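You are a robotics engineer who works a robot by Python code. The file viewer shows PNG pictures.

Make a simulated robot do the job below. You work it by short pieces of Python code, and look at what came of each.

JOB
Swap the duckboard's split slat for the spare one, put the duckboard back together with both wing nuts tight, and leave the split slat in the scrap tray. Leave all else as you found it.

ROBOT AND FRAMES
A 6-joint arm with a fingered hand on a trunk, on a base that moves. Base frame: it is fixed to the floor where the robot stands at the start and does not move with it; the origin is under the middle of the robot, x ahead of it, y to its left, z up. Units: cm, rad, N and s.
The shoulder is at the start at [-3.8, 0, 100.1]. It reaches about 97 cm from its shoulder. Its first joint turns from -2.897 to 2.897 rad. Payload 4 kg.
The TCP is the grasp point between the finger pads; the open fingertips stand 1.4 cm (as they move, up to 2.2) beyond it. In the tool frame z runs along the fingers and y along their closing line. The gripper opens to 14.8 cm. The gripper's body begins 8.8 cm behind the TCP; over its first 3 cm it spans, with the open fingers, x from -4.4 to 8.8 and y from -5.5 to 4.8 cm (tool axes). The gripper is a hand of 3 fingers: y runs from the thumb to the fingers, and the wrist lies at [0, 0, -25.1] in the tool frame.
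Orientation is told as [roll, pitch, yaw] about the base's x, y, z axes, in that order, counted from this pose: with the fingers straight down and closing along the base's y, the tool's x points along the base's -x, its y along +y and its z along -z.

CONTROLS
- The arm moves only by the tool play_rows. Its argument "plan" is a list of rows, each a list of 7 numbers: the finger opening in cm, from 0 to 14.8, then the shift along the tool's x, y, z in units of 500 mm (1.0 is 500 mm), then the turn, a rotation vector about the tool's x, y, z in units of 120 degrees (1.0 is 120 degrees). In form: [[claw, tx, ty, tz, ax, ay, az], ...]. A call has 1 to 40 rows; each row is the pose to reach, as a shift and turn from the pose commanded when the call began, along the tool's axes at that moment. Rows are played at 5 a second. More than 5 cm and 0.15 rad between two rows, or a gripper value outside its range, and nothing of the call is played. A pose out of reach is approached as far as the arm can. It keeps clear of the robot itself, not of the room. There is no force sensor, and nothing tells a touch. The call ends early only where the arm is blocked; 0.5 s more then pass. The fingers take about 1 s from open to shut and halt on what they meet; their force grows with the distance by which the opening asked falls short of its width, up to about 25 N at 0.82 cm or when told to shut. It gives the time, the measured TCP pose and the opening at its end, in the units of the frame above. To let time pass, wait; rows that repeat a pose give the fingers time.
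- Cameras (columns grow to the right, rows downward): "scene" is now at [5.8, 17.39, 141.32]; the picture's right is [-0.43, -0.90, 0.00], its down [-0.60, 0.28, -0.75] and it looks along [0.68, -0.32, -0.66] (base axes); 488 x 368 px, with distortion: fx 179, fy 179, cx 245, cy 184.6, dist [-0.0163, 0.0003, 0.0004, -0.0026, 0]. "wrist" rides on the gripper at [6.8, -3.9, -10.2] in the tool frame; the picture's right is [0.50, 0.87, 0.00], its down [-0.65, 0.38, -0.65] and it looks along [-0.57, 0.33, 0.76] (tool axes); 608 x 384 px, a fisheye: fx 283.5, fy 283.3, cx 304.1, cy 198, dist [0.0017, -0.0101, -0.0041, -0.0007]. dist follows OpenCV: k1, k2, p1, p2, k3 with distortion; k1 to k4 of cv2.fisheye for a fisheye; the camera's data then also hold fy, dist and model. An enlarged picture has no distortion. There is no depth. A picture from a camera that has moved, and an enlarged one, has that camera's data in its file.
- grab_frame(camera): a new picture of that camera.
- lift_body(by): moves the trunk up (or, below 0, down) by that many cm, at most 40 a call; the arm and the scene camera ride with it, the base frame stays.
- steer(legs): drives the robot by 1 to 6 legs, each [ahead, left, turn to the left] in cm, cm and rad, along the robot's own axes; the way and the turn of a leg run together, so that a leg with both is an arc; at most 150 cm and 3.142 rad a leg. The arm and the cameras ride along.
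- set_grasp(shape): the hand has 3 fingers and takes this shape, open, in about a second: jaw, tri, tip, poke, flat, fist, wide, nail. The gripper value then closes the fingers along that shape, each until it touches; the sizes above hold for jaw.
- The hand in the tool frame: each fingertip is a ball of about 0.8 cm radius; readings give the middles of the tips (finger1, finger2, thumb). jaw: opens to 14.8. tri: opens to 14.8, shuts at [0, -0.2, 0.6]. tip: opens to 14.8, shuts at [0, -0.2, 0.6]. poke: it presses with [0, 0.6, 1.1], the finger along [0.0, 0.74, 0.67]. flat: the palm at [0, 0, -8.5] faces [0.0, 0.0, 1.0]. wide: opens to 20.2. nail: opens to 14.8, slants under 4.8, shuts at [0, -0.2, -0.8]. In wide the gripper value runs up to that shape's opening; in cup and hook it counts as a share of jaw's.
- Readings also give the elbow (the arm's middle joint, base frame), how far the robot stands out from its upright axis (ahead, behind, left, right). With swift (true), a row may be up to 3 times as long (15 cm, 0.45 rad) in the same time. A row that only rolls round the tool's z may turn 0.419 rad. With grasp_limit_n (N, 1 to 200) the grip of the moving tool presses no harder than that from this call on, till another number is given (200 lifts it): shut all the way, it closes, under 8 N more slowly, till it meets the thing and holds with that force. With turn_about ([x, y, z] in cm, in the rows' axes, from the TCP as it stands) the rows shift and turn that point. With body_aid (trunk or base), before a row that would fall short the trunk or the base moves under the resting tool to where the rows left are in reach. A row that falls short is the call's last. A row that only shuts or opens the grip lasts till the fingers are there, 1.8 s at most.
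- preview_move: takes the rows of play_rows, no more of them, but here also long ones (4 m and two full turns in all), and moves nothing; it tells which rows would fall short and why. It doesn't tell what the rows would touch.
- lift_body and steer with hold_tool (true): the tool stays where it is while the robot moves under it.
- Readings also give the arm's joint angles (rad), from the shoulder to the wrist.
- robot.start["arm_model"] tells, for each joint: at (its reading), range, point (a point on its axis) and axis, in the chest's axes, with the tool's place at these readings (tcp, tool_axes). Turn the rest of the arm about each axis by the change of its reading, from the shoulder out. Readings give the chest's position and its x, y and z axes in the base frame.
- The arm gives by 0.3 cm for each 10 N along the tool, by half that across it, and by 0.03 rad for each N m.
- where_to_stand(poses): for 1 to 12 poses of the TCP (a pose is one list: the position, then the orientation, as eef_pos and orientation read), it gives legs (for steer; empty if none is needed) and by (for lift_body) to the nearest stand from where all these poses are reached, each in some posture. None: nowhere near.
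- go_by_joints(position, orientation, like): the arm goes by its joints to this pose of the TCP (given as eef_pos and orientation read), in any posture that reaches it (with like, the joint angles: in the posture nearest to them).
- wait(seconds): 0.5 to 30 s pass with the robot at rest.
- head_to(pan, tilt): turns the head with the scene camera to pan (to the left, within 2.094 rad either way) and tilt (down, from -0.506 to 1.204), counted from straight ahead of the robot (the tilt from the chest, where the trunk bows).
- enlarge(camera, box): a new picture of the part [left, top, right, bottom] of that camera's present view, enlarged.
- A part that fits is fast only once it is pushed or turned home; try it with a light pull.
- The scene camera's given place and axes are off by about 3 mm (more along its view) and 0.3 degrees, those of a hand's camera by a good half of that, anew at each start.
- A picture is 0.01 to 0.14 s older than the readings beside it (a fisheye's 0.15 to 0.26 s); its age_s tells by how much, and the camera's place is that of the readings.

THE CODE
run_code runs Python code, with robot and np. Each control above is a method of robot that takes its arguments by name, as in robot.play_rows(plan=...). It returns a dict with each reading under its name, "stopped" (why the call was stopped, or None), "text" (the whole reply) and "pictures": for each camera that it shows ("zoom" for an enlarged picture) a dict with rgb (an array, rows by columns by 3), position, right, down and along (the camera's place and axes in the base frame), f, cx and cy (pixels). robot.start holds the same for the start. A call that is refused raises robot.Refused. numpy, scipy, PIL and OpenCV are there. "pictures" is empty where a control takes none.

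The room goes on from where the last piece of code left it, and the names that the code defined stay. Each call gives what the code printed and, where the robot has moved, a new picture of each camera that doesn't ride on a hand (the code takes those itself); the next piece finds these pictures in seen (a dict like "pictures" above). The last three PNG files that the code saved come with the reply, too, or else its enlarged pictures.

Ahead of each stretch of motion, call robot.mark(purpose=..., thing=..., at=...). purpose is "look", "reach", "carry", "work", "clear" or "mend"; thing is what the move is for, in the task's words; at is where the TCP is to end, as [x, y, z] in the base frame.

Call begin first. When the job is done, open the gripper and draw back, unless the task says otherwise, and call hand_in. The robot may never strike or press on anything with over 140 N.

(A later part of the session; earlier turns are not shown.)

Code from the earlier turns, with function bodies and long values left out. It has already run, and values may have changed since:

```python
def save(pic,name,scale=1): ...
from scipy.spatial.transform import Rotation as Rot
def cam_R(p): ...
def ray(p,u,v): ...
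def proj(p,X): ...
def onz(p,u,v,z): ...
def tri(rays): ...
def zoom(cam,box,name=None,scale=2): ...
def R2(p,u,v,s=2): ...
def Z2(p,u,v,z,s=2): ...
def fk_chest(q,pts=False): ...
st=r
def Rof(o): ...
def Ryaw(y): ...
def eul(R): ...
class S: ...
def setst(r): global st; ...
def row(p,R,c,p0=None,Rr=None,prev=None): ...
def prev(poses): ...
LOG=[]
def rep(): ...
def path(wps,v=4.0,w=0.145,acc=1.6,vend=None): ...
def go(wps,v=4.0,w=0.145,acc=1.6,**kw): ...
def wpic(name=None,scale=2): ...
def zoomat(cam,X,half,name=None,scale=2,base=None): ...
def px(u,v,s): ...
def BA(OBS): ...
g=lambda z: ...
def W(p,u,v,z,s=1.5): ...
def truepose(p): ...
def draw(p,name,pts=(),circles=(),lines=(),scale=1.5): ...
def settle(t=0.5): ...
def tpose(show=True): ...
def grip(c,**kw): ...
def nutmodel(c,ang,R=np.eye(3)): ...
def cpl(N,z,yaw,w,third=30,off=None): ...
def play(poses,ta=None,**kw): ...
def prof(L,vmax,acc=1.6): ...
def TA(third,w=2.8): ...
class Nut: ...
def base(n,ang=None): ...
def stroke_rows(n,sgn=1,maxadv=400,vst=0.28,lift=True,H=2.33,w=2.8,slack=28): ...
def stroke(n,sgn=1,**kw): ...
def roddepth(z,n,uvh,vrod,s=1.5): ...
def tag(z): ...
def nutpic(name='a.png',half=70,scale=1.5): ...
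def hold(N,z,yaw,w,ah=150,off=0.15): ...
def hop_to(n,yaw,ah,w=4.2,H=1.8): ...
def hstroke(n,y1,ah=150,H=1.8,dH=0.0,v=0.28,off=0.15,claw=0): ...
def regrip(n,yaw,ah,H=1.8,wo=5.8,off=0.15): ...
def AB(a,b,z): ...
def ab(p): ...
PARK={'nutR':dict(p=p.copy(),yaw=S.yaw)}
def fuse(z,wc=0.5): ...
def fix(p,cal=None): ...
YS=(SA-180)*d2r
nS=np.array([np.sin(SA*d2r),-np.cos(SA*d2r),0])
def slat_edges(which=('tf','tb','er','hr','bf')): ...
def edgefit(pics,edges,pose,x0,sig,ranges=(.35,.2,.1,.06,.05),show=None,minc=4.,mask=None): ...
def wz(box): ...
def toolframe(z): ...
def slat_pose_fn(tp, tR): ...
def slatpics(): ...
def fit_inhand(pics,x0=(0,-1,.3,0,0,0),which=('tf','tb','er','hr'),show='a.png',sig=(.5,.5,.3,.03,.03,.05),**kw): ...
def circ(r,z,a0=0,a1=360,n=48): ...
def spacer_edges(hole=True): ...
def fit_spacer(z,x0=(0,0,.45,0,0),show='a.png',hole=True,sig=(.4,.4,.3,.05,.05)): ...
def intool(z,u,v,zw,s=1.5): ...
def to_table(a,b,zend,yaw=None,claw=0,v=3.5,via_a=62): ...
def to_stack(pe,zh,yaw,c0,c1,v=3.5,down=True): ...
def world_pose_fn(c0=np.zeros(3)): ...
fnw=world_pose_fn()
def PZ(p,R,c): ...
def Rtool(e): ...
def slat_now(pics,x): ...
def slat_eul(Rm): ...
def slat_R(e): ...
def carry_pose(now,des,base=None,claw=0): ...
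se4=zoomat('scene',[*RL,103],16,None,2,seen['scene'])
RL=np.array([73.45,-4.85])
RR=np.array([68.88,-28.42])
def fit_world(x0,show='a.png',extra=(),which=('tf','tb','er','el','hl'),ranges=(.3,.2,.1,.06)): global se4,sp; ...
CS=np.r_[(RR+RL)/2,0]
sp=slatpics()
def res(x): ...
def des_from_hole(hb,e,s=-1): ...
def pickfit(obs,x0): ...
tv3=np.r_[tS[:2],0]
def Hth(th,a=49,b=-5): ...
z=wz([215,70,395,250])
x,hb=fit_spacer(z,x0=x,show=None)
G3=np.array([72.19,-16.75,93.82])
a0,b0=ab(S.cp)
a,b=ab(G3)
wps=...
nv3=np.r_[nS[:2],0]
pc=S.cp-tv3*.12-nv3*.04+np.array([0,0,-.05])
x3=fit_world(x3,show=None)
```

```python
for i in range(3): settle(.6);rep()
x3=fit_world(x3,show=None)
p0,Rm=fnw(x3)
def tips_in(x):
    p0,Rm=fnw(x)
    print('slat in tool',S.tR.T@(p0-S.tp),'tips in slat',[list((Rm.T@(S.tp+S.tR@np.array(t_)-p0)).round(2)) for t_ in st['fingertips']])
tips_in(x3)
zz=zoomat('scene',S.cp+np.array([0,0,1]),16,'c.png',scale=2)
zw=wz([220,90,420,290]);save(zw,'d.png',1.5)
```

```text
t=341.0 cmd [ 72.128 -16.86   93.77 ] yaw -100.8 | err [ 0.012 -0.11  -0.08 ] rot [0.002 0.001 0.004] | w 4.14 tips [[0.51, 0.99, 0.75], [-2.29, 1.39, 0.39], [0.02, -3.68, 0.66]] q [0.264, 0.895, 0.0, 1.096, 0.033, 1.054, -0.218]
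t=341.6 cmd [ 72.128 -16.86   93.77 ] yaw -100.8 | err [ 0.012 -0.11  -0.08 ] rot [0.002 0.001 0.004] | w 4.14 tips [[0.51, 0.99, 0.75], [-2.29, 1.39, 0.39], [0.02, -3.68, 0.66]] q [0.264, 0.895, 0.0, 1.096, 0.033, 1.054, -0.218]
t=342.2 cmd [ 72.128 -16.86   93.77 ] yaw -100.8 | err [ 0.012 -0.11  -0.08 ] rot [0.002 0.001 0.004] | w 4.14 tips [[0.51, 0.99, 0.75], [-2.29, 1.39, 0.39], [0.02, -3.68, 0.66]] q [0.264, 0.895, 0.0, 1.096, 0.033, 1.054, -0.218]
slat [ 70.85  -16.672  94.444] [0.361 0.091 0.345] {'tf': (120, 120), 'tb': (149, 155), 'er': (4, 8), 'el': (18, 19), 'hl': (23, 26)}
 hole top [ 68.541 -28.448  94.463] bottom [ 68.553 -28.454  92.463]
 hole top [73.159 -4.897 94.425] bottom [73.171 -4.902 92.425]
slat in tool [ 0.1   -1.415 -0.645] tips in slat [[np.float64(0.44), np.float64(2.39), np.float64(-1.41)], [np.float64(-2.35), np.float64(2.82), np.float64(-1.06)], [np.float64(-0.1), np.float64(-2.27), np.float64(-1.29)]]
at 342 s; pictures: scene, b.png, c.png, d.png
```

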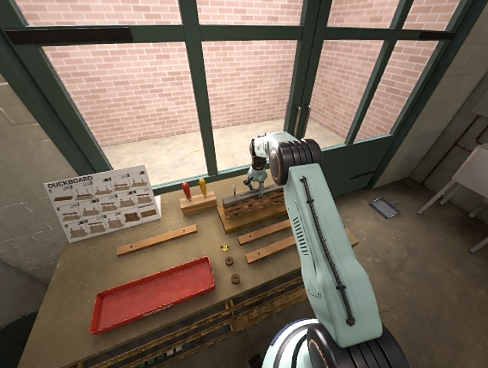

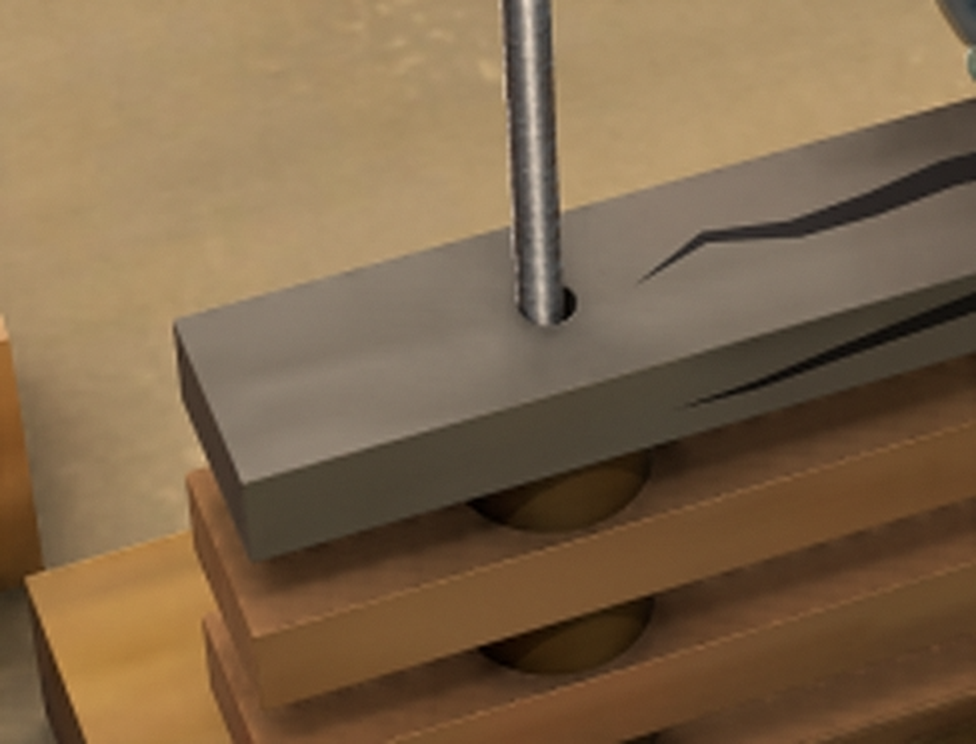

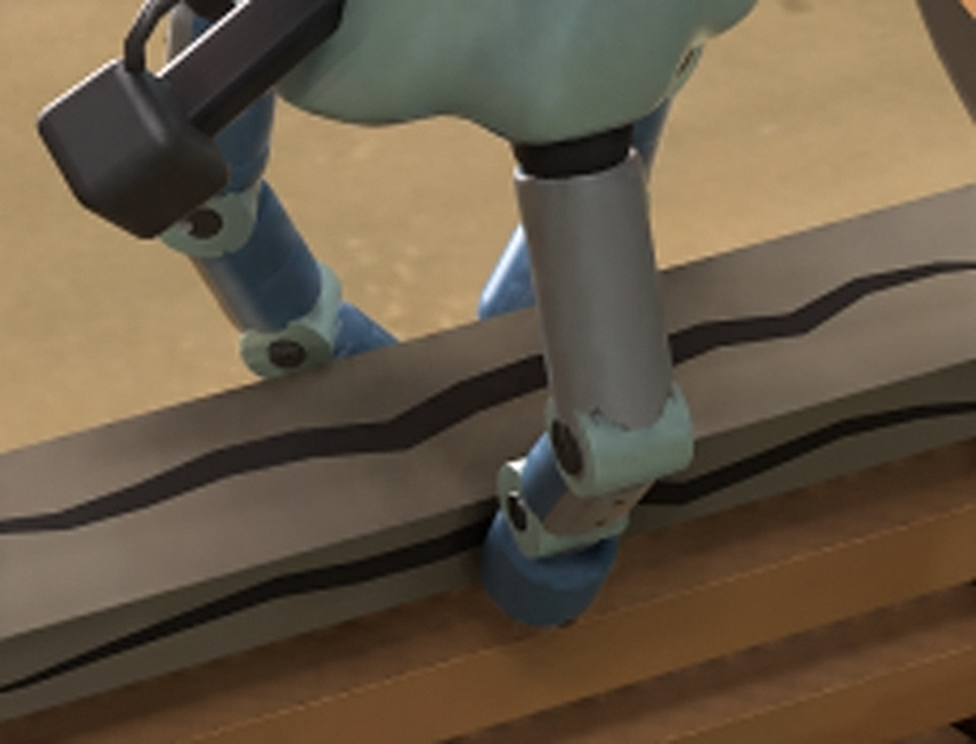

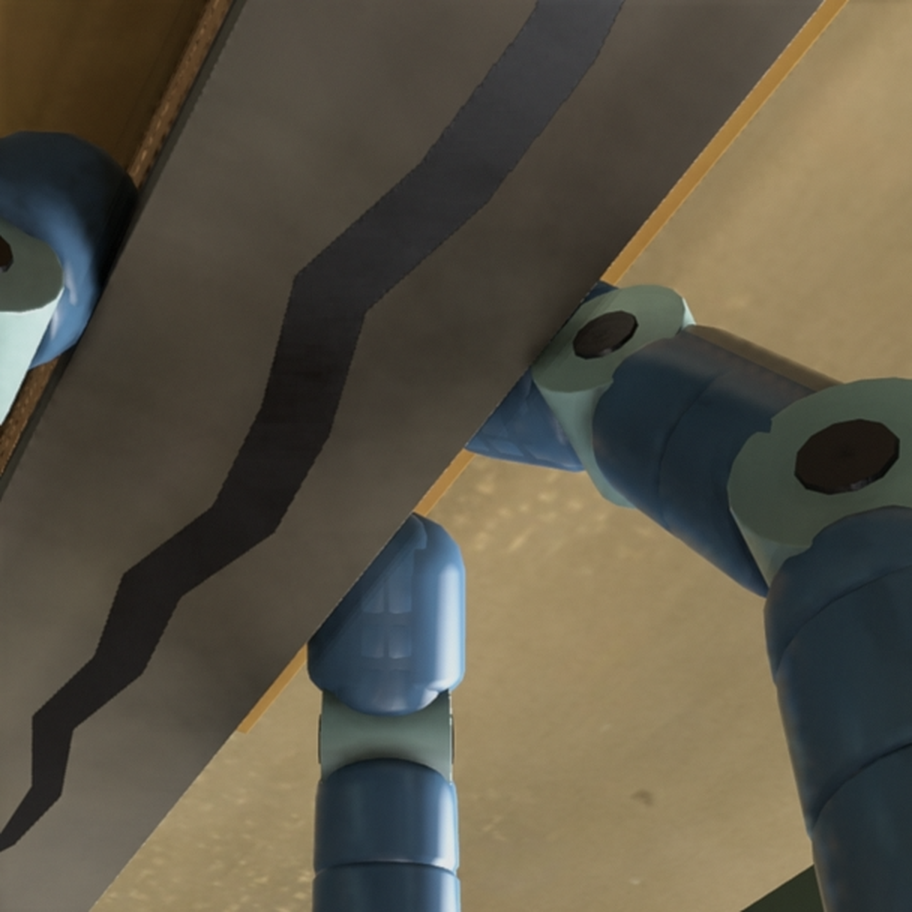

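```python
robot.mark(purpose='carry',thing='split slat',at=[72.4,-16.9,105.5])
RR3=np.r_[RR[:2],0];RL3=np.r_[RL[:2],0]
cen=np.array([71.14,-16.68,0]);print(CS,(RR3+RL3)/2)
c0=np.r_[x3[:2],0];off=S.cp-c0;dl=np.radians(-5)
Rz=lambda a:Rot.from_euler('z',a).as_matrix()
ps=[]
for f,dz in ((.6,0),(1,.1),(1,.5),(1,1.0),(1,1.2)):
    ps.append((c0+f*(cen-c0)+Rz(f*dl)@off+[0,0,dz],YS+f*dl,0))
play(ps);rep();settle()
x0=x3.copy();x0[:2]=cen[:2];x0[2]+=1.1
x3=fit_world(x0,show=None);tips_in(x3)
```

```text
[ 71.165 -16.635   0.   ] [ 71.165 -16.635   0.   ]
t=343.7 cmd [ 72.397 -16.979  94.97 ] yaw -105.8 | err [ 0.053 -0.011 -0.04 ] rot [ 0.002 -0.002  0.002] | w 4.09 tips [[0.64, 0.84, 0.58], [-2.29, 1.39, 0.39], [-0.02, -3.72, 0.57]] q [0.264, 0.887, 0.0, 1.073, 0.031, 1.084, -0.124]
slat [ 71.004 -16.6    95.691] [-0.252 -2.026  0.475] {'tf': (104, 129), 'tb': (148, 149), 'er': (12, 16), 'el': (18, 19), 'hl': (15, 28)}
 hole top [ 68.67  -28.363  95.267] bottom [ 68.675 -28.292  93.268]
 hole top [73.339 -4.837 96.115] bottom [73.344 -4.766 94.117]
slat in tool [-0.077 -1.53  -0.719] tips in slat [[np.float64(0.49), np.float64(2.43), np.float64(-1.3)], [np.float64(-2.58), np.float64(2.74), np.float64(-1.13)], [np.float64(0.18), np.float64(-2.17), np.float64(-1.31)]]
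at 344 s; pictures: scene, b.png
```

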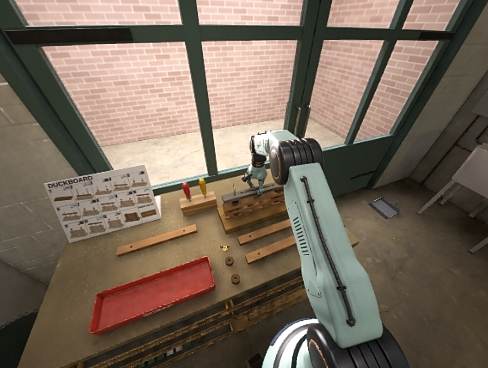

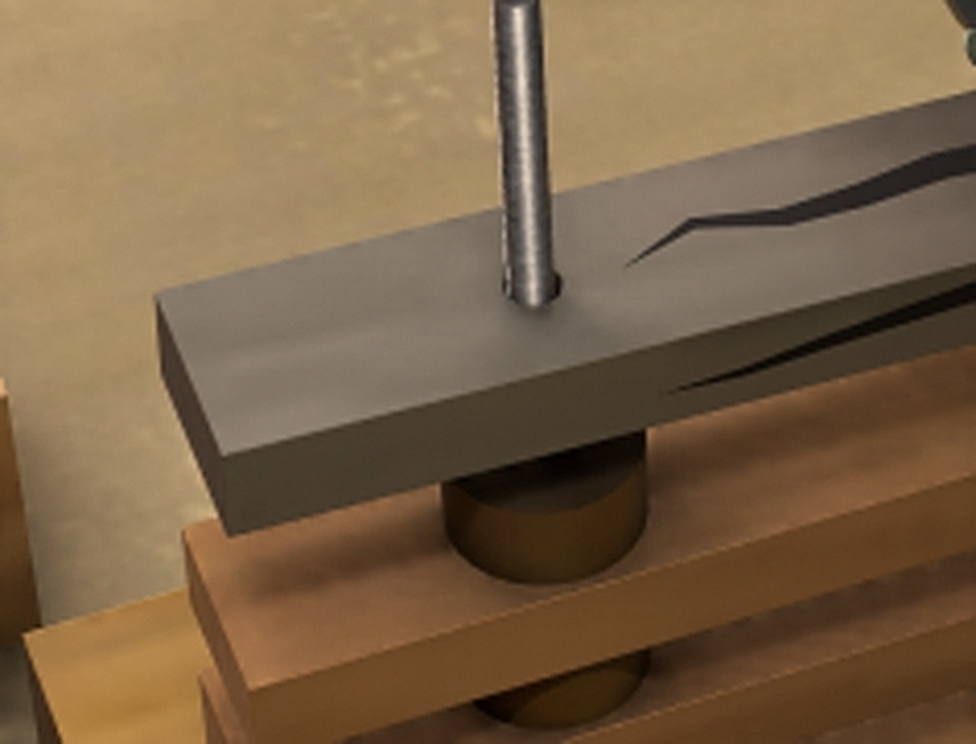

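```python
now=fnw(x3)
def desw(c,z,e=(0,0,0)): return fnw(np.r_[c[0],c[1],z,np.radians(e)])
cen=np.array([71.16,-16.66])
ps=[carry_pose(now,desw(cen,z,e)) for z,e in ((95.9,(0,-1,0)),(96.4,(0,0,-.1)),(97.1,(0,.3,-.1)),(97.8,(0,.3,-.1)),(98.1,(0,.3,-.1)))]
play(ps);rep();settle()
x3=fit_world(np.r_[cen,98.1,0,0,0],show=None);tips_in(x3)
```

```text
t=345.6 cmd [ 72.554 -17.054  97.39 ] yaw -105.2 | err [-0.024  0.104 -0.14 ] rot [-0.002 -0.007 -0.002] | w 4.08 tips [[0.64, 0.84, 0.58], [-2.4, 1.39, 0.52], [0.02, -3.88, 0.71]] q [0.248, 0.852, 0.0, 1.072, -0.016, 1.105, -0.094]
slat [ 71.114 -16.294  98.745] [-13.868   3.203   0.123] {'tf': (53, 62), 'tb': (101, 102), 'er': (3, 5), 'el': (14, 16), 'hl': (12, 20)}
 hole top [ 68.854 -28.061  99.415] bottom [ 68.362 -28.077  97.477]
 hole top [73.374 -4.528 98.074] bottom [72.883 -4.544 96.136]
slat in tool [ 0.258 -1.658 -1.435] tips in slat [[np.float64(0.22), np.float64(2.94), np.float64(-1.33)], [np.float64(-2.78), np.float64(3.13), np.float64(-1.17)], [np.float64(-0.03), np.float64(-1.64), np.float64(-2.63)]]
at 346 s; pictures: scene, b.png
```

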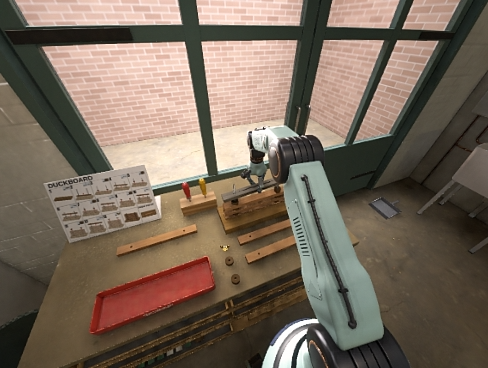

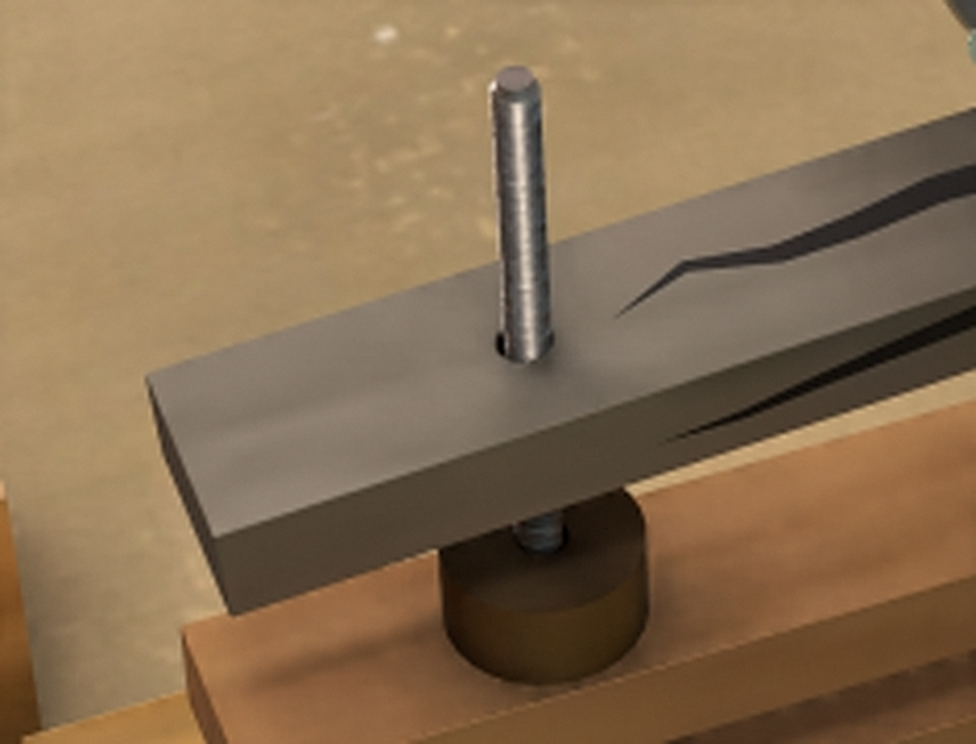

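```python
def fit_multi(xc,pitches=(-6,-3,0,3,6),which=('tf','tb','er','el','hl'),rolls=(0,)):
    global sp,se4
    tpose(False);sp=slatpics();se4=zoomat('scene',fnw(xc)[0]+fnw(xc)[1]@[13.5,0,-.5],17,'b.png',2)
    best=None
    for pt in pitches:
      for rl in rolls:
        x0=np.array(xc,float);x0[4]+=np.radians(pt);x0[3]+=np.radians(rl)
        x,sd,info=edgefit(sp+[se4],slat_edges(which),fnw,x0,(.3,.3,.3,.08,.03,.03),ranges=(.3,.2,.1,.06))
        sc=sum(v[0]*(1 if k in('tf','tb') else 3) for k,v in info.items())
        if best is None or sc>best[0]: best=(sc,x,info)
    sc,x,info=best;p0,Rm=fnw(x);print('slat',x[:3],np.degrees(x[3:]),info)
    for s_ in (-1,1): print(' hole top',p0+Rm@[12*s_,0,0],'bottom',p0+Rm@[12*s_,0,-2])
    return x
def tips_in(x):
    p0,Rm=fnw(x)
    print('slat in tool',S.tR.T@(p0-S.tp),'tips in slat',[[float(v) for v in (Rm.T@(S.tp+S.tR@np.array(t_)-p0)).round(2)] for t_ in st['fingertips']])
x3=fit_multi(np.r_[cen,98.1,0,0,0],pitches=(2,4,5,6,8));tips_in(x3)
pw=wpic('d.png')
```

```text
slat [ 71.124 -16.487  97.938] [0.237 3.718 0.178] {'tf': (106, 121), 'tb': (116, 162), 'er': (11, 13), 'el': (17, 19), 'hl': (24, 28)}
 hole top [ 68.854 -28.244  98.716] bottom [ 68.837 -28.373  96.721]
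 hole top [73.394 -4.729 97.16 ] bottom [73.377 -4.858 95.164]
slat in tool [ 0.108 -1.605 -0.621] tips in slat [[0.37, 2.48, -1.19], [-2.62, 2.7, -1.11], [0.12, -2.27, -1.33]]
at 346 s; pictures: b.png, d.png
```

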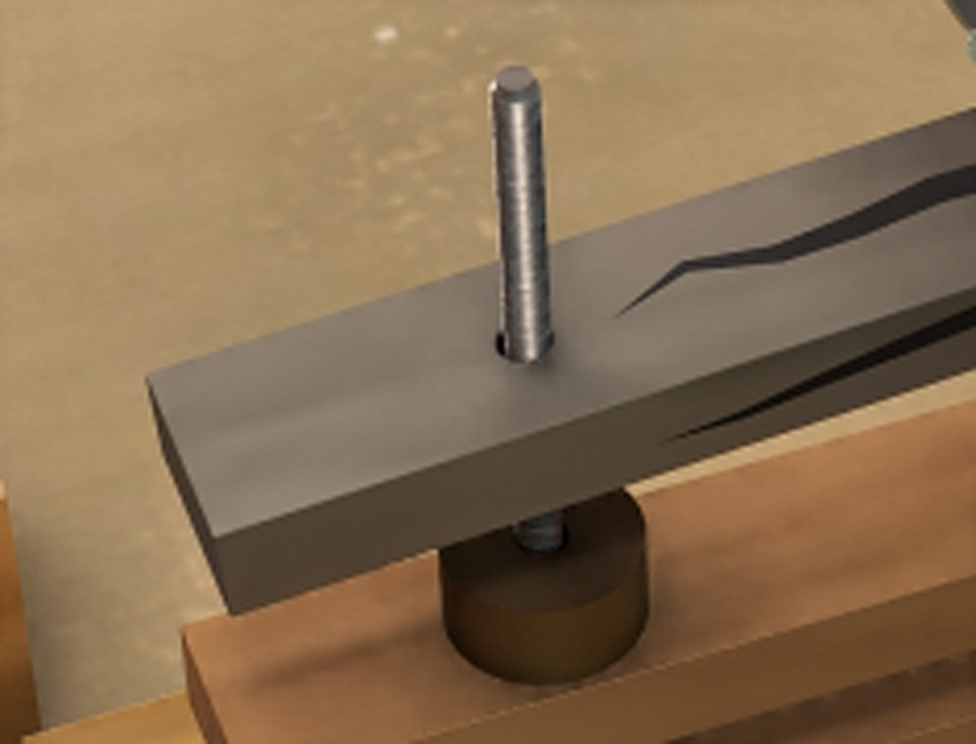

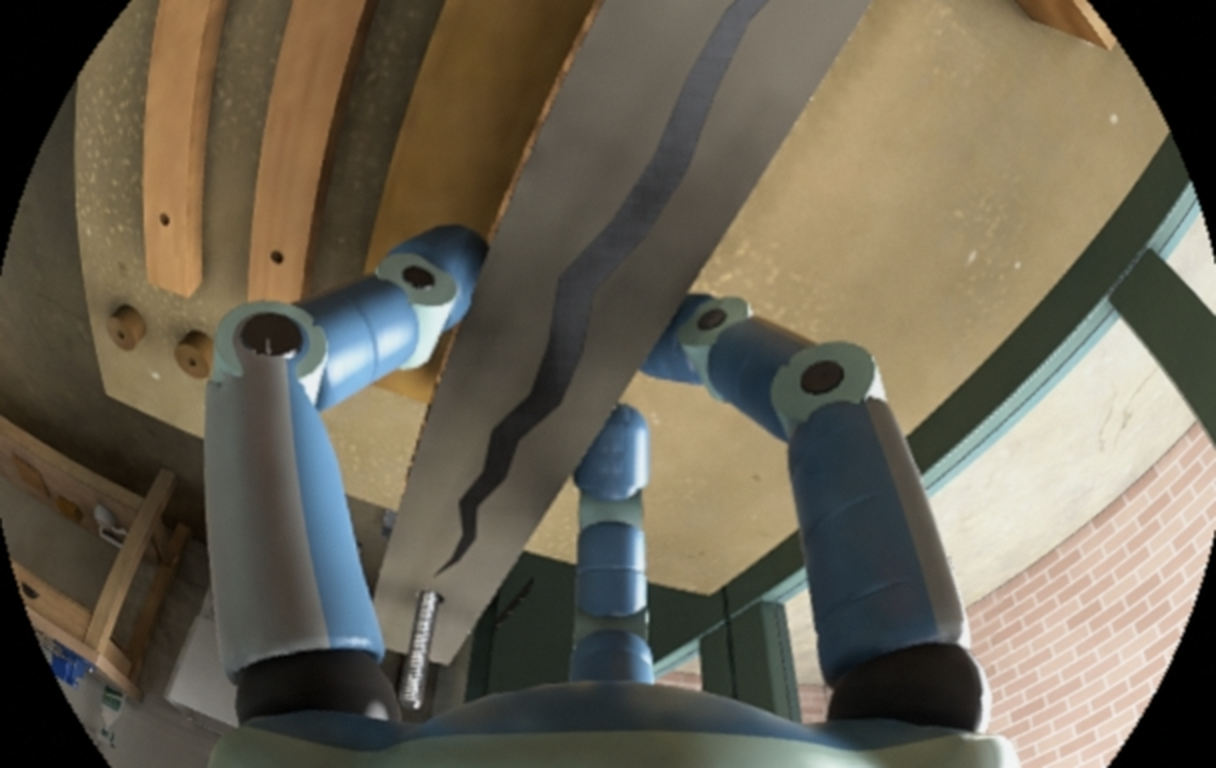

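```python
now=fnw(x3)
ps=[carry_pose(now,desw(cen,z,e)) for z,e in ((97.95,(.2,2.4,.1)),(98.2,(.2,1.2,0)),(98.9,(.2,1.0,0)),(99.7,(.2,1.0,0)),(100.4,(.2,1.0,0)),(100.7,(.2,1.0,0)))]
play(ps);rep();settle()
x3=fit_multi(np.r_[cen,100.6,0,0,0],pitches=(-4,-2,0,2,4));tips_in(x3)
```

```text
t=347.7 cmd [ 72.597 -17.197 100.138] yaw -105.0 | err [ 0.093  0.007 -0.088] rot [-0.003 -0.003 -0.002] | w 2.99 tips [[0.27, 0.02, 0.45], [-2.21, 1.27, 0.5], [0.09, -2.9, 0.52]] q [0.267, 0.834, 0.0, 1.025, 0.033, 1.182, -0.141]
slat [ 71.081 -16.661 100.627] [ 0.057 -3.516  0.366] {'tf': (47, 58), 'tb': (19, 34), 'er': (10, 12), 'el': (0, 0), 'hl': (13, 24)}
 hole top [ 68.772 -28.413  99.891] bottom [ 68.798 -28.293  97.895]
 hole top [ 73.391  -4.908 101.363] bottom [73.416 -4.788 99.367]
slat in tool [ 0.077 -1.574 -0.554] tips in slat [[0.0, 1.86, -1.09], [-1.59, 2.17, -0.99], [-0.01, -0.08, -1.17]]
at 349 s; pictures: scene, b.png
```

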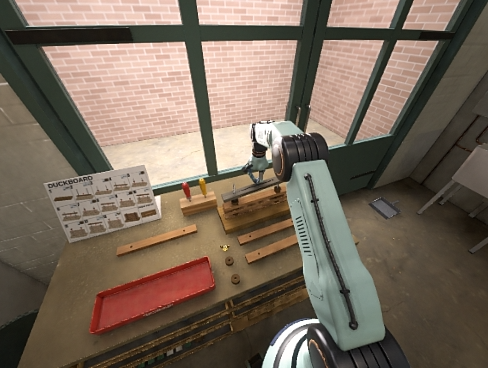

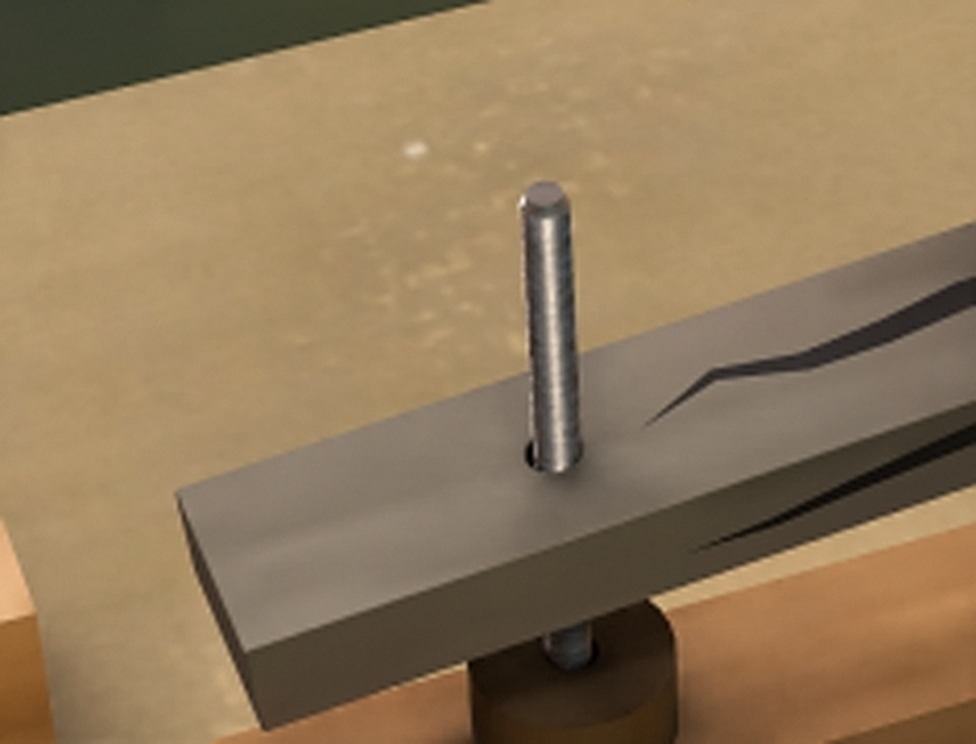

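```python
x3=fit_multi(np.r_[71.124,-16.55,97.9,0,0,0],pitches=(2.5,3.7,5));tips_in(x3)
pw=wpic('d.png')
```

```text
slat [ 71.104 -16.48   98.356] [0.119 5.199 0.352] {'tf': (102, 102), 'tb': (112, 163), 'er': (2, 5), 'el': (17, 19), 'hl': (22, 27)}
 hole top [ 68.802 -28.207  99.444] bottom [ 68.772 -28.386  97.452]
 hole top [73.405 -4.753 97.269] bottom [73.374 -4.932 95.277]
slat in tool [ 0.25  -1.614  1.717] tips in slat [[-0.22, 1.88, 1.17], [-1.81, 2.19, 1.02], [-0.22, -0.06, 1.09]]
at 349 s; pictures: b.png, d.png
```

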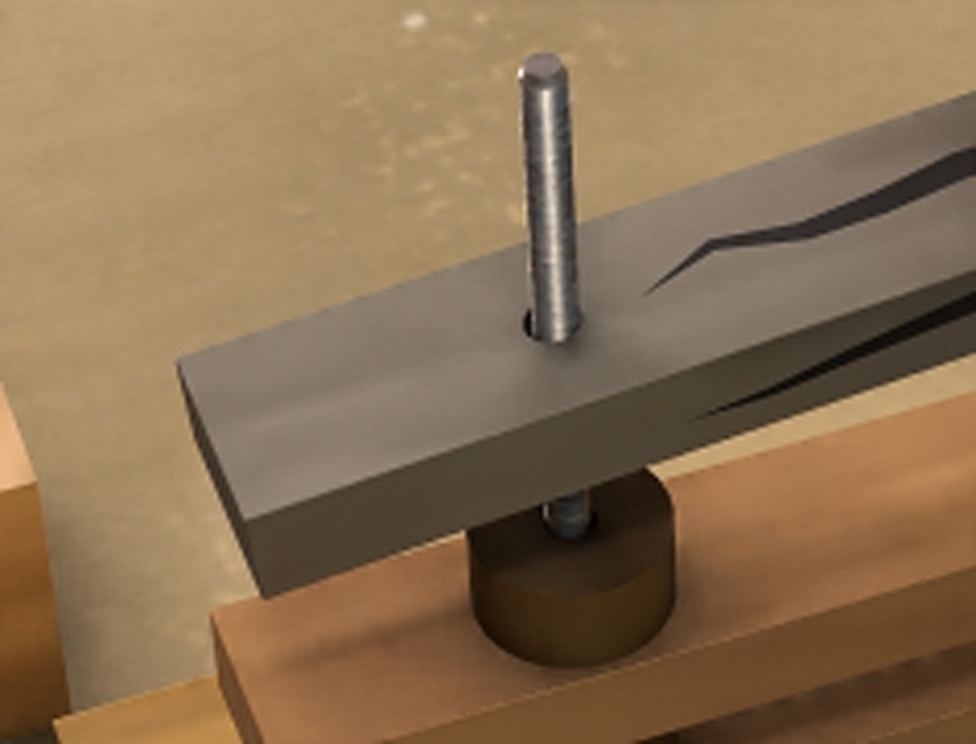

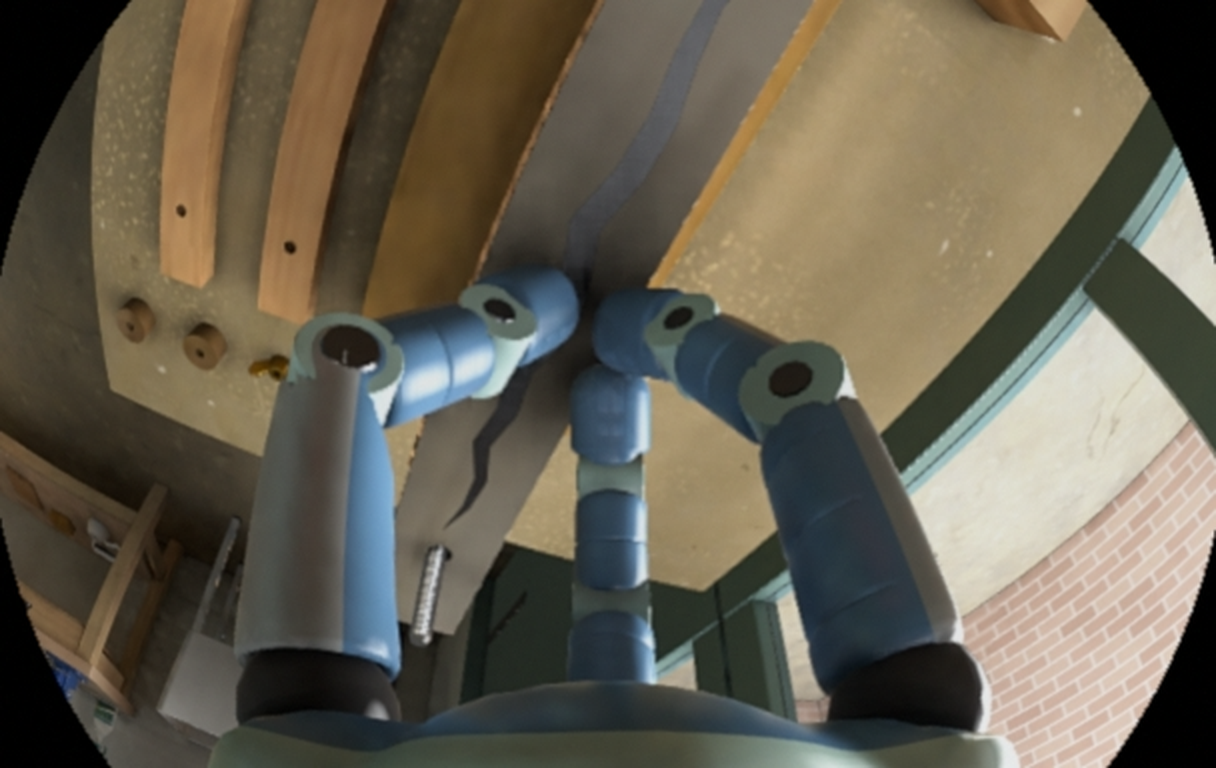

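```python
def hand_on(x,off=(0,1.0,-.7),c=7.2):
    p0,Rm=fnw(x);Rh=Rm@fnw(np.zeros(6))[1].T@Ryaw(YS)
    return PZ(p0+Rm@np.array(off),Rh,c)
xg=x3.copy();xg[3]=0;xg[5]=np.radians(.15)
g=hand_on(xg,(-.05,1.02,-.72));print(g)
robot.mark(purpose='mend',thing='split slat',at=[float(v) for v in g[0].round(1)])
mid=((S.cp+g[0])/2*[1,1,0]+[0,0,S.cp[2]],(S.yaw+g[1])/2,7.2,tuple((np.array(g[3])+S.tilt)/2))
ps=[(S.cp,S.yaw,4.5,tuple(S.tilt)),mid,(g[0]+[0,0,2.3],g[1],7.2,g[3]),(g[0]+[0,0,2.0],g[1],7.2,g[3]),(g[0]+[0,0,1.0],g[1],7.2,g[3]),(g[0]+[0,0,.25],g[1],7.2,g[3]),g]
play(ps,grasp_limit_n=6);rep();settle()
x3=fit_multi(x3,pitches=(0,));tips_in(x3)
```

```text
(array([ 72.084, -16.786,  97.644]), np.float64(-1.7618042210923495), 7.2, (np.float64(-0.08910147825490111), np.float64(0.01720464049545445)))
t=350.9 cmd [ 72.084 -16.786  97.644] yaw -100.9 | err [-0.064  0.066 -0.184] rot [-0.    -0.004  0.004] | w 7.13 tips [[3.83, 2.2, 0.53], [-3.8, 2.21, 0.62], [0.01, -4.39, 0.6]] q [0.227, 0.827, 0.0, 1.115, -0.075, 1.084, -0.127]
slat [ 71.092 -16.446  98.344] [-0.225  4.595 -0.13 ] {'tf': (92, 135), 'tb': (80, 117), 'er': (12, 13), 'el': (16, 19), 'hl': (20, 27)}
 hole top [ 68.888 -28.202  99.305] bottom [ 68.85  -28.358  97.312]
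 hole top [73.297 -4.689 97.383] bottom [73.259 -4.845 95.389]
slat in tool [ 0.132 -1.017 -0.69 ] tips in slat [[3.67, 3.24, -1.24], [-3.96, 3.22, -1.25], [-0.13, -3.36, -1.31]]
at 351 s; pictures: scene, b.png
```

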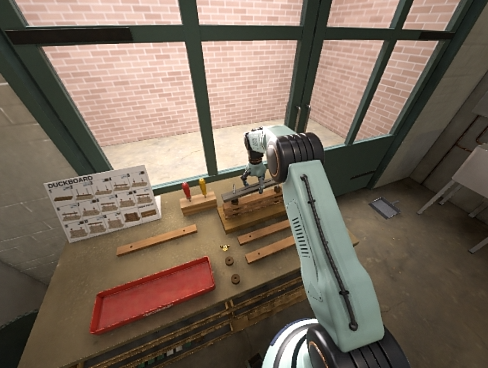

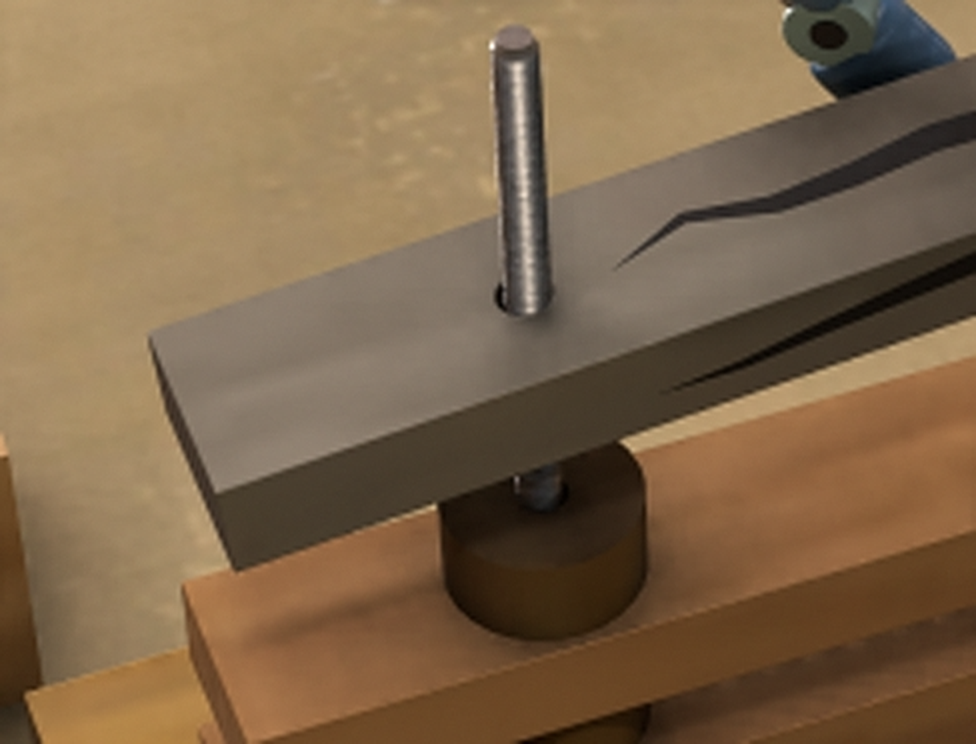

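```python
grip(5.0,grasp_limit_n=6)
for i in range(2): settle(.6);rep()
x3=fit_multi(x3,pitches=(0,.6));tips_in(x3)
```

```text
t=352.7 cmd [ 72.084 -16.786  97.644] yaw -100.9 | err [-0.044  0.066 -0.194] rot [-0.    -0.006  0.005] | w 5.25 tips [[2.62, 1.63, 0.53], [-2.61, 1.83, 0.47], [-0.05, -3.43, 0.68]] q [0.227, 0.827, 0.0, 1.115, -0.075, 1.084, -0.127]
t=353.3 cmd [ 72.084 -16.786  97.644] yaw -100.9 | err [-0.034  0.066 -0.184] rot [-0.    -0.006  0.005] | w 5.16 tips [[2.62, 1.63, 0.53], [-2.61, 1.83, 0.47], [-0.05, -3.43, 0.68]] q [0.227, 0.827, 0.0, 1.115, -0.073, 1.084, -0.127]
t=353.9 cmd [ 72.084 -16.786  97.644] yaw -100.9 | err [-0.024  0.066 -0.184] rot [ 0.001 -0.006  0.004] | w 5.18 tips [[2.57, 1.63, 0.45], [-2.68, 1.59, 0.48], [-0.05, -3.43, 0.68]] q [0.227, 0.827, 0.0, 1.115, -0.073, 1.084, -0.127]
slat [ 71.037 -16.46   98.319] [-0.042  4.602  0.029] {'tf': (87, 120), 'tb': (86, 126), 'er': (9, 11), 'el': (16, 19), 'hl': (19, 27)}
 hole top [ 68.8   -28.21   99.282] bottom [ 68.769 -28.367  97.288]
 hole top [73.274 -4.709 97.356] bottom [73.243 -4.867 95.363]
slat in tool [ 0.11  -1.112 -0.675] tips in slat [[2.45, 2.75, -1.14], [-2.8, 2.7, -1.12], [-0.17, -2.31, -1.36]]
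at 354 s; pictures: scene, b.png
```

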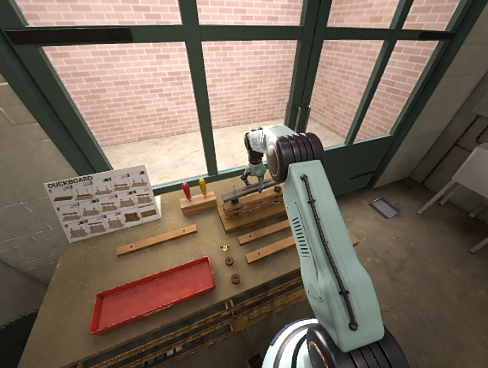

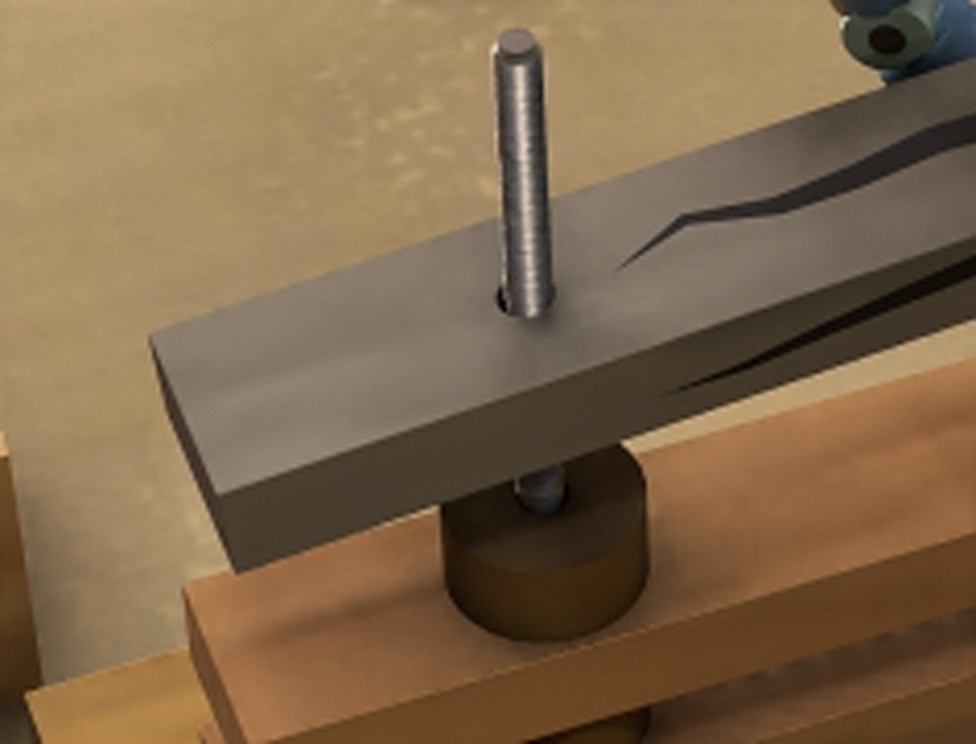

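```python
grip(4.5,grasp_limit_n=6)
for i in range(2): settle(.6);rep()
x3=fit_multi(x3,pitches=(0,.6));tips_in(x3)
```

```text
t=354.3 cmd [ 72.084 -16.786  97.644] yaw -100.9 | err [-0.034  0.066 -0.174] rot [ 0.001 -0.006  0.004] | w 5.2 tips [[2.57, 1.63, 0.45], [-2.68, 1.59, 0.48], [-0.05, -3.43, 0.68]] q [0.227, 0.827, 0.0, 1.115, -0.073, 1.084, -0.127]
t=354.9 cmd [ 72.084 -16.786  97.644] yaw -100.9 | err [-0.034  0.066 -0.174] rot [ 0.001 -0.006  0.004] | w 5.2 tips [[2.57, 1.63, 0.45], [-2.68, 1.59, 0.48], [-0.05, -3.43, 0.68]] q [0.227, 0.827, 0.0, 1.115, -0.073, 1.084, -0.127]
t=355.5 cmd [ 72.084 -16.786  97.644] yaw -100.9 | err [-0.034  0.066 -0.174] rot [ 0.001 -0.006  0.004] | w 5.2 tips [[2.57, 1.63, 0.45], [-2.68, 1.59, 0.48], [-0.05, -3.43, 0.68]] q [0.227, 0.827, 0.0, 1.115, -0.073, 1.084, -0.127]
slat [ 71.02  -16.456  98.323] [0.004 4.591 0.036] {'tf': (87, 119), 'tb': (88, 131), 'er': (9, 11), 'el': (15, 19), 'hl': (19, 26)}
 hole top [ 68.782 -28.206  99.284] bottom [ 68.752 -28.364  97.29 ]
 hole top [73.258 -4.706 97.363] bottom [73.229 -4.863 95.369]
slat in tool [ 0.111 -1.118 -0.68 ] tips in slat [[2.45, 2.75, -1.15], [-2.8, 2.71, -1.12], [-0.17, -2.31, -1.36]]
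at 356 s; pictures: scene, b.png
```

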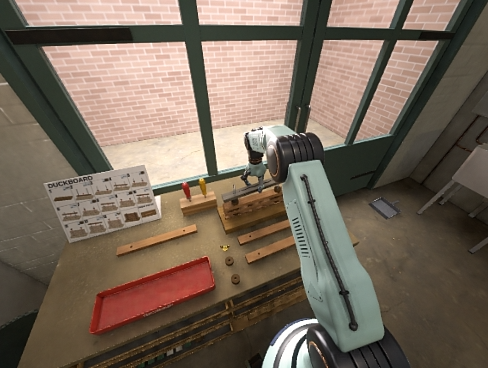

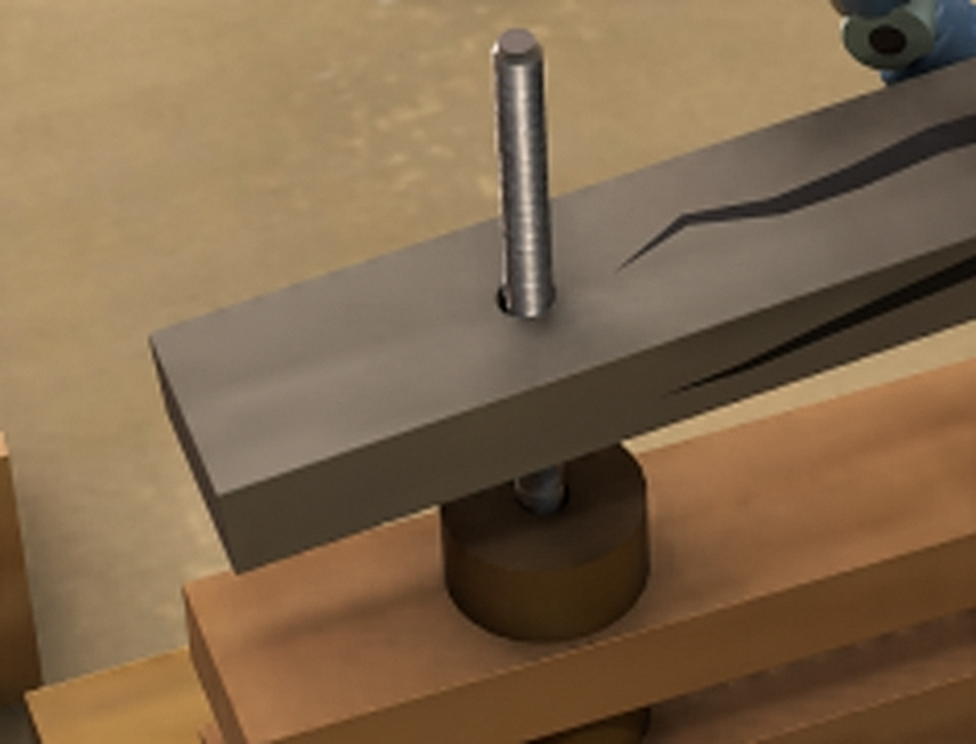

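```python
robot.mark(purpose='carry',thing='split slat',at=[72.2,-16.8,105.5])
now=fnw(x3)
cen=np.array([71.14,-16.6])
ps=[carry_pose(now,desw(c,z,e),claw=4.5) for c,z,e in (((71.08,-16.49),98.58,(0,3.3,0)),((71.12,-16.55),98.95,(0,1.6,0)),(cen,99.25,(0,.3,0)),(cen,99.4,(0,0,0)))]
play(ps);rep();settle()
x3=fit_multi(np.r_[cen,99.3,0,0,0],pitches=(0,2,4));tips_in(x3)
```

```text
t=356.8 cmd [ 72.214 -16.875  98.713] yaw -100.9 | err [ 0.016 -0.155 -0.343] rot [-0.004 -0.003  0.   ] | w 5.15 tips [[2.67, 1.54, 0.59], [-2.71, 1.56, 0.52], [0.01, -3.65, 0.62]] q [0.258, 0.833, 0.0, 1.073, 0.014, 1.133, -0.197]
slat [ 70.903 -16.494  99.601] [-16.923   1.756  -0.888] {'tf': (30, 63), 'tb': (105, 107), 'er': (4, 9), 'el': (0, 0), 'hl': (13, 20)}
 hole top [ 68.849 -28.312  99.968] bottom [ 68.265 -28.27   98.056]
 hole top [72.957 -4.677 99.233] bottom [72.374 -4.635 97.32 ]
slat in tool [ 0.178 -1.345 -0.926] tips in slat [[2.55, 3.22, -0.54], [-2.91, 3.17, -0.58], [-0.1, -1.75, -2.16]]
at 357 s; pictures: scene, b.png
```

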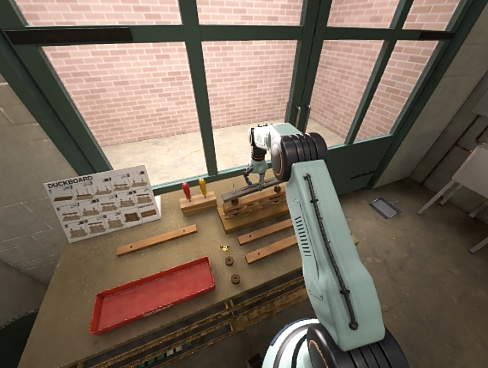

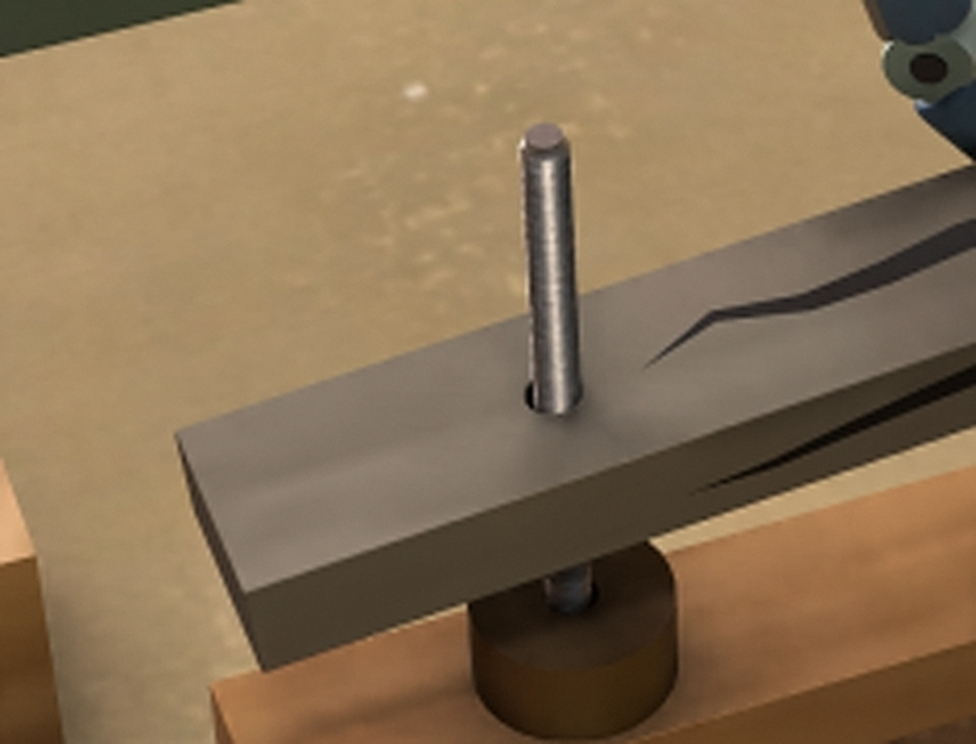

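```python
xx=fit_multi(np.r_[71.05,-16.47,98.4,0,0,0],pitches=(3.5,4.6,5.6));tips_in(xx)
pw=wpic('d.png')
zz=zoomat('scene',S.cp+np.array([0,0,0]),16,'c.png',scale=2)
```

```text
slat [ 71.127 -16.471  98.245] [-0.329  4.39   0.025] {'tf': (73, 115), 'tb': (105, 151), 'er': (8, 10), 'el': (17, 19), 'hl': (18, 26)}
 hole top [ 68.89  -28.225  99.163] bottom [ 68.85  -28.373  97.169]
 hole top [73.363 -4.717 97.326] bottom [73.324 -4.865 95.332]
slat in tool [ 0.262 -1.138  0.43 ] tips in slat [[2.49, 2.67, 0.03], [-2.96, 2.7, -0.25], [-0.24, -2.51, -0.23]]
at 357 s; pictures: b.png, d.png, c.png
```

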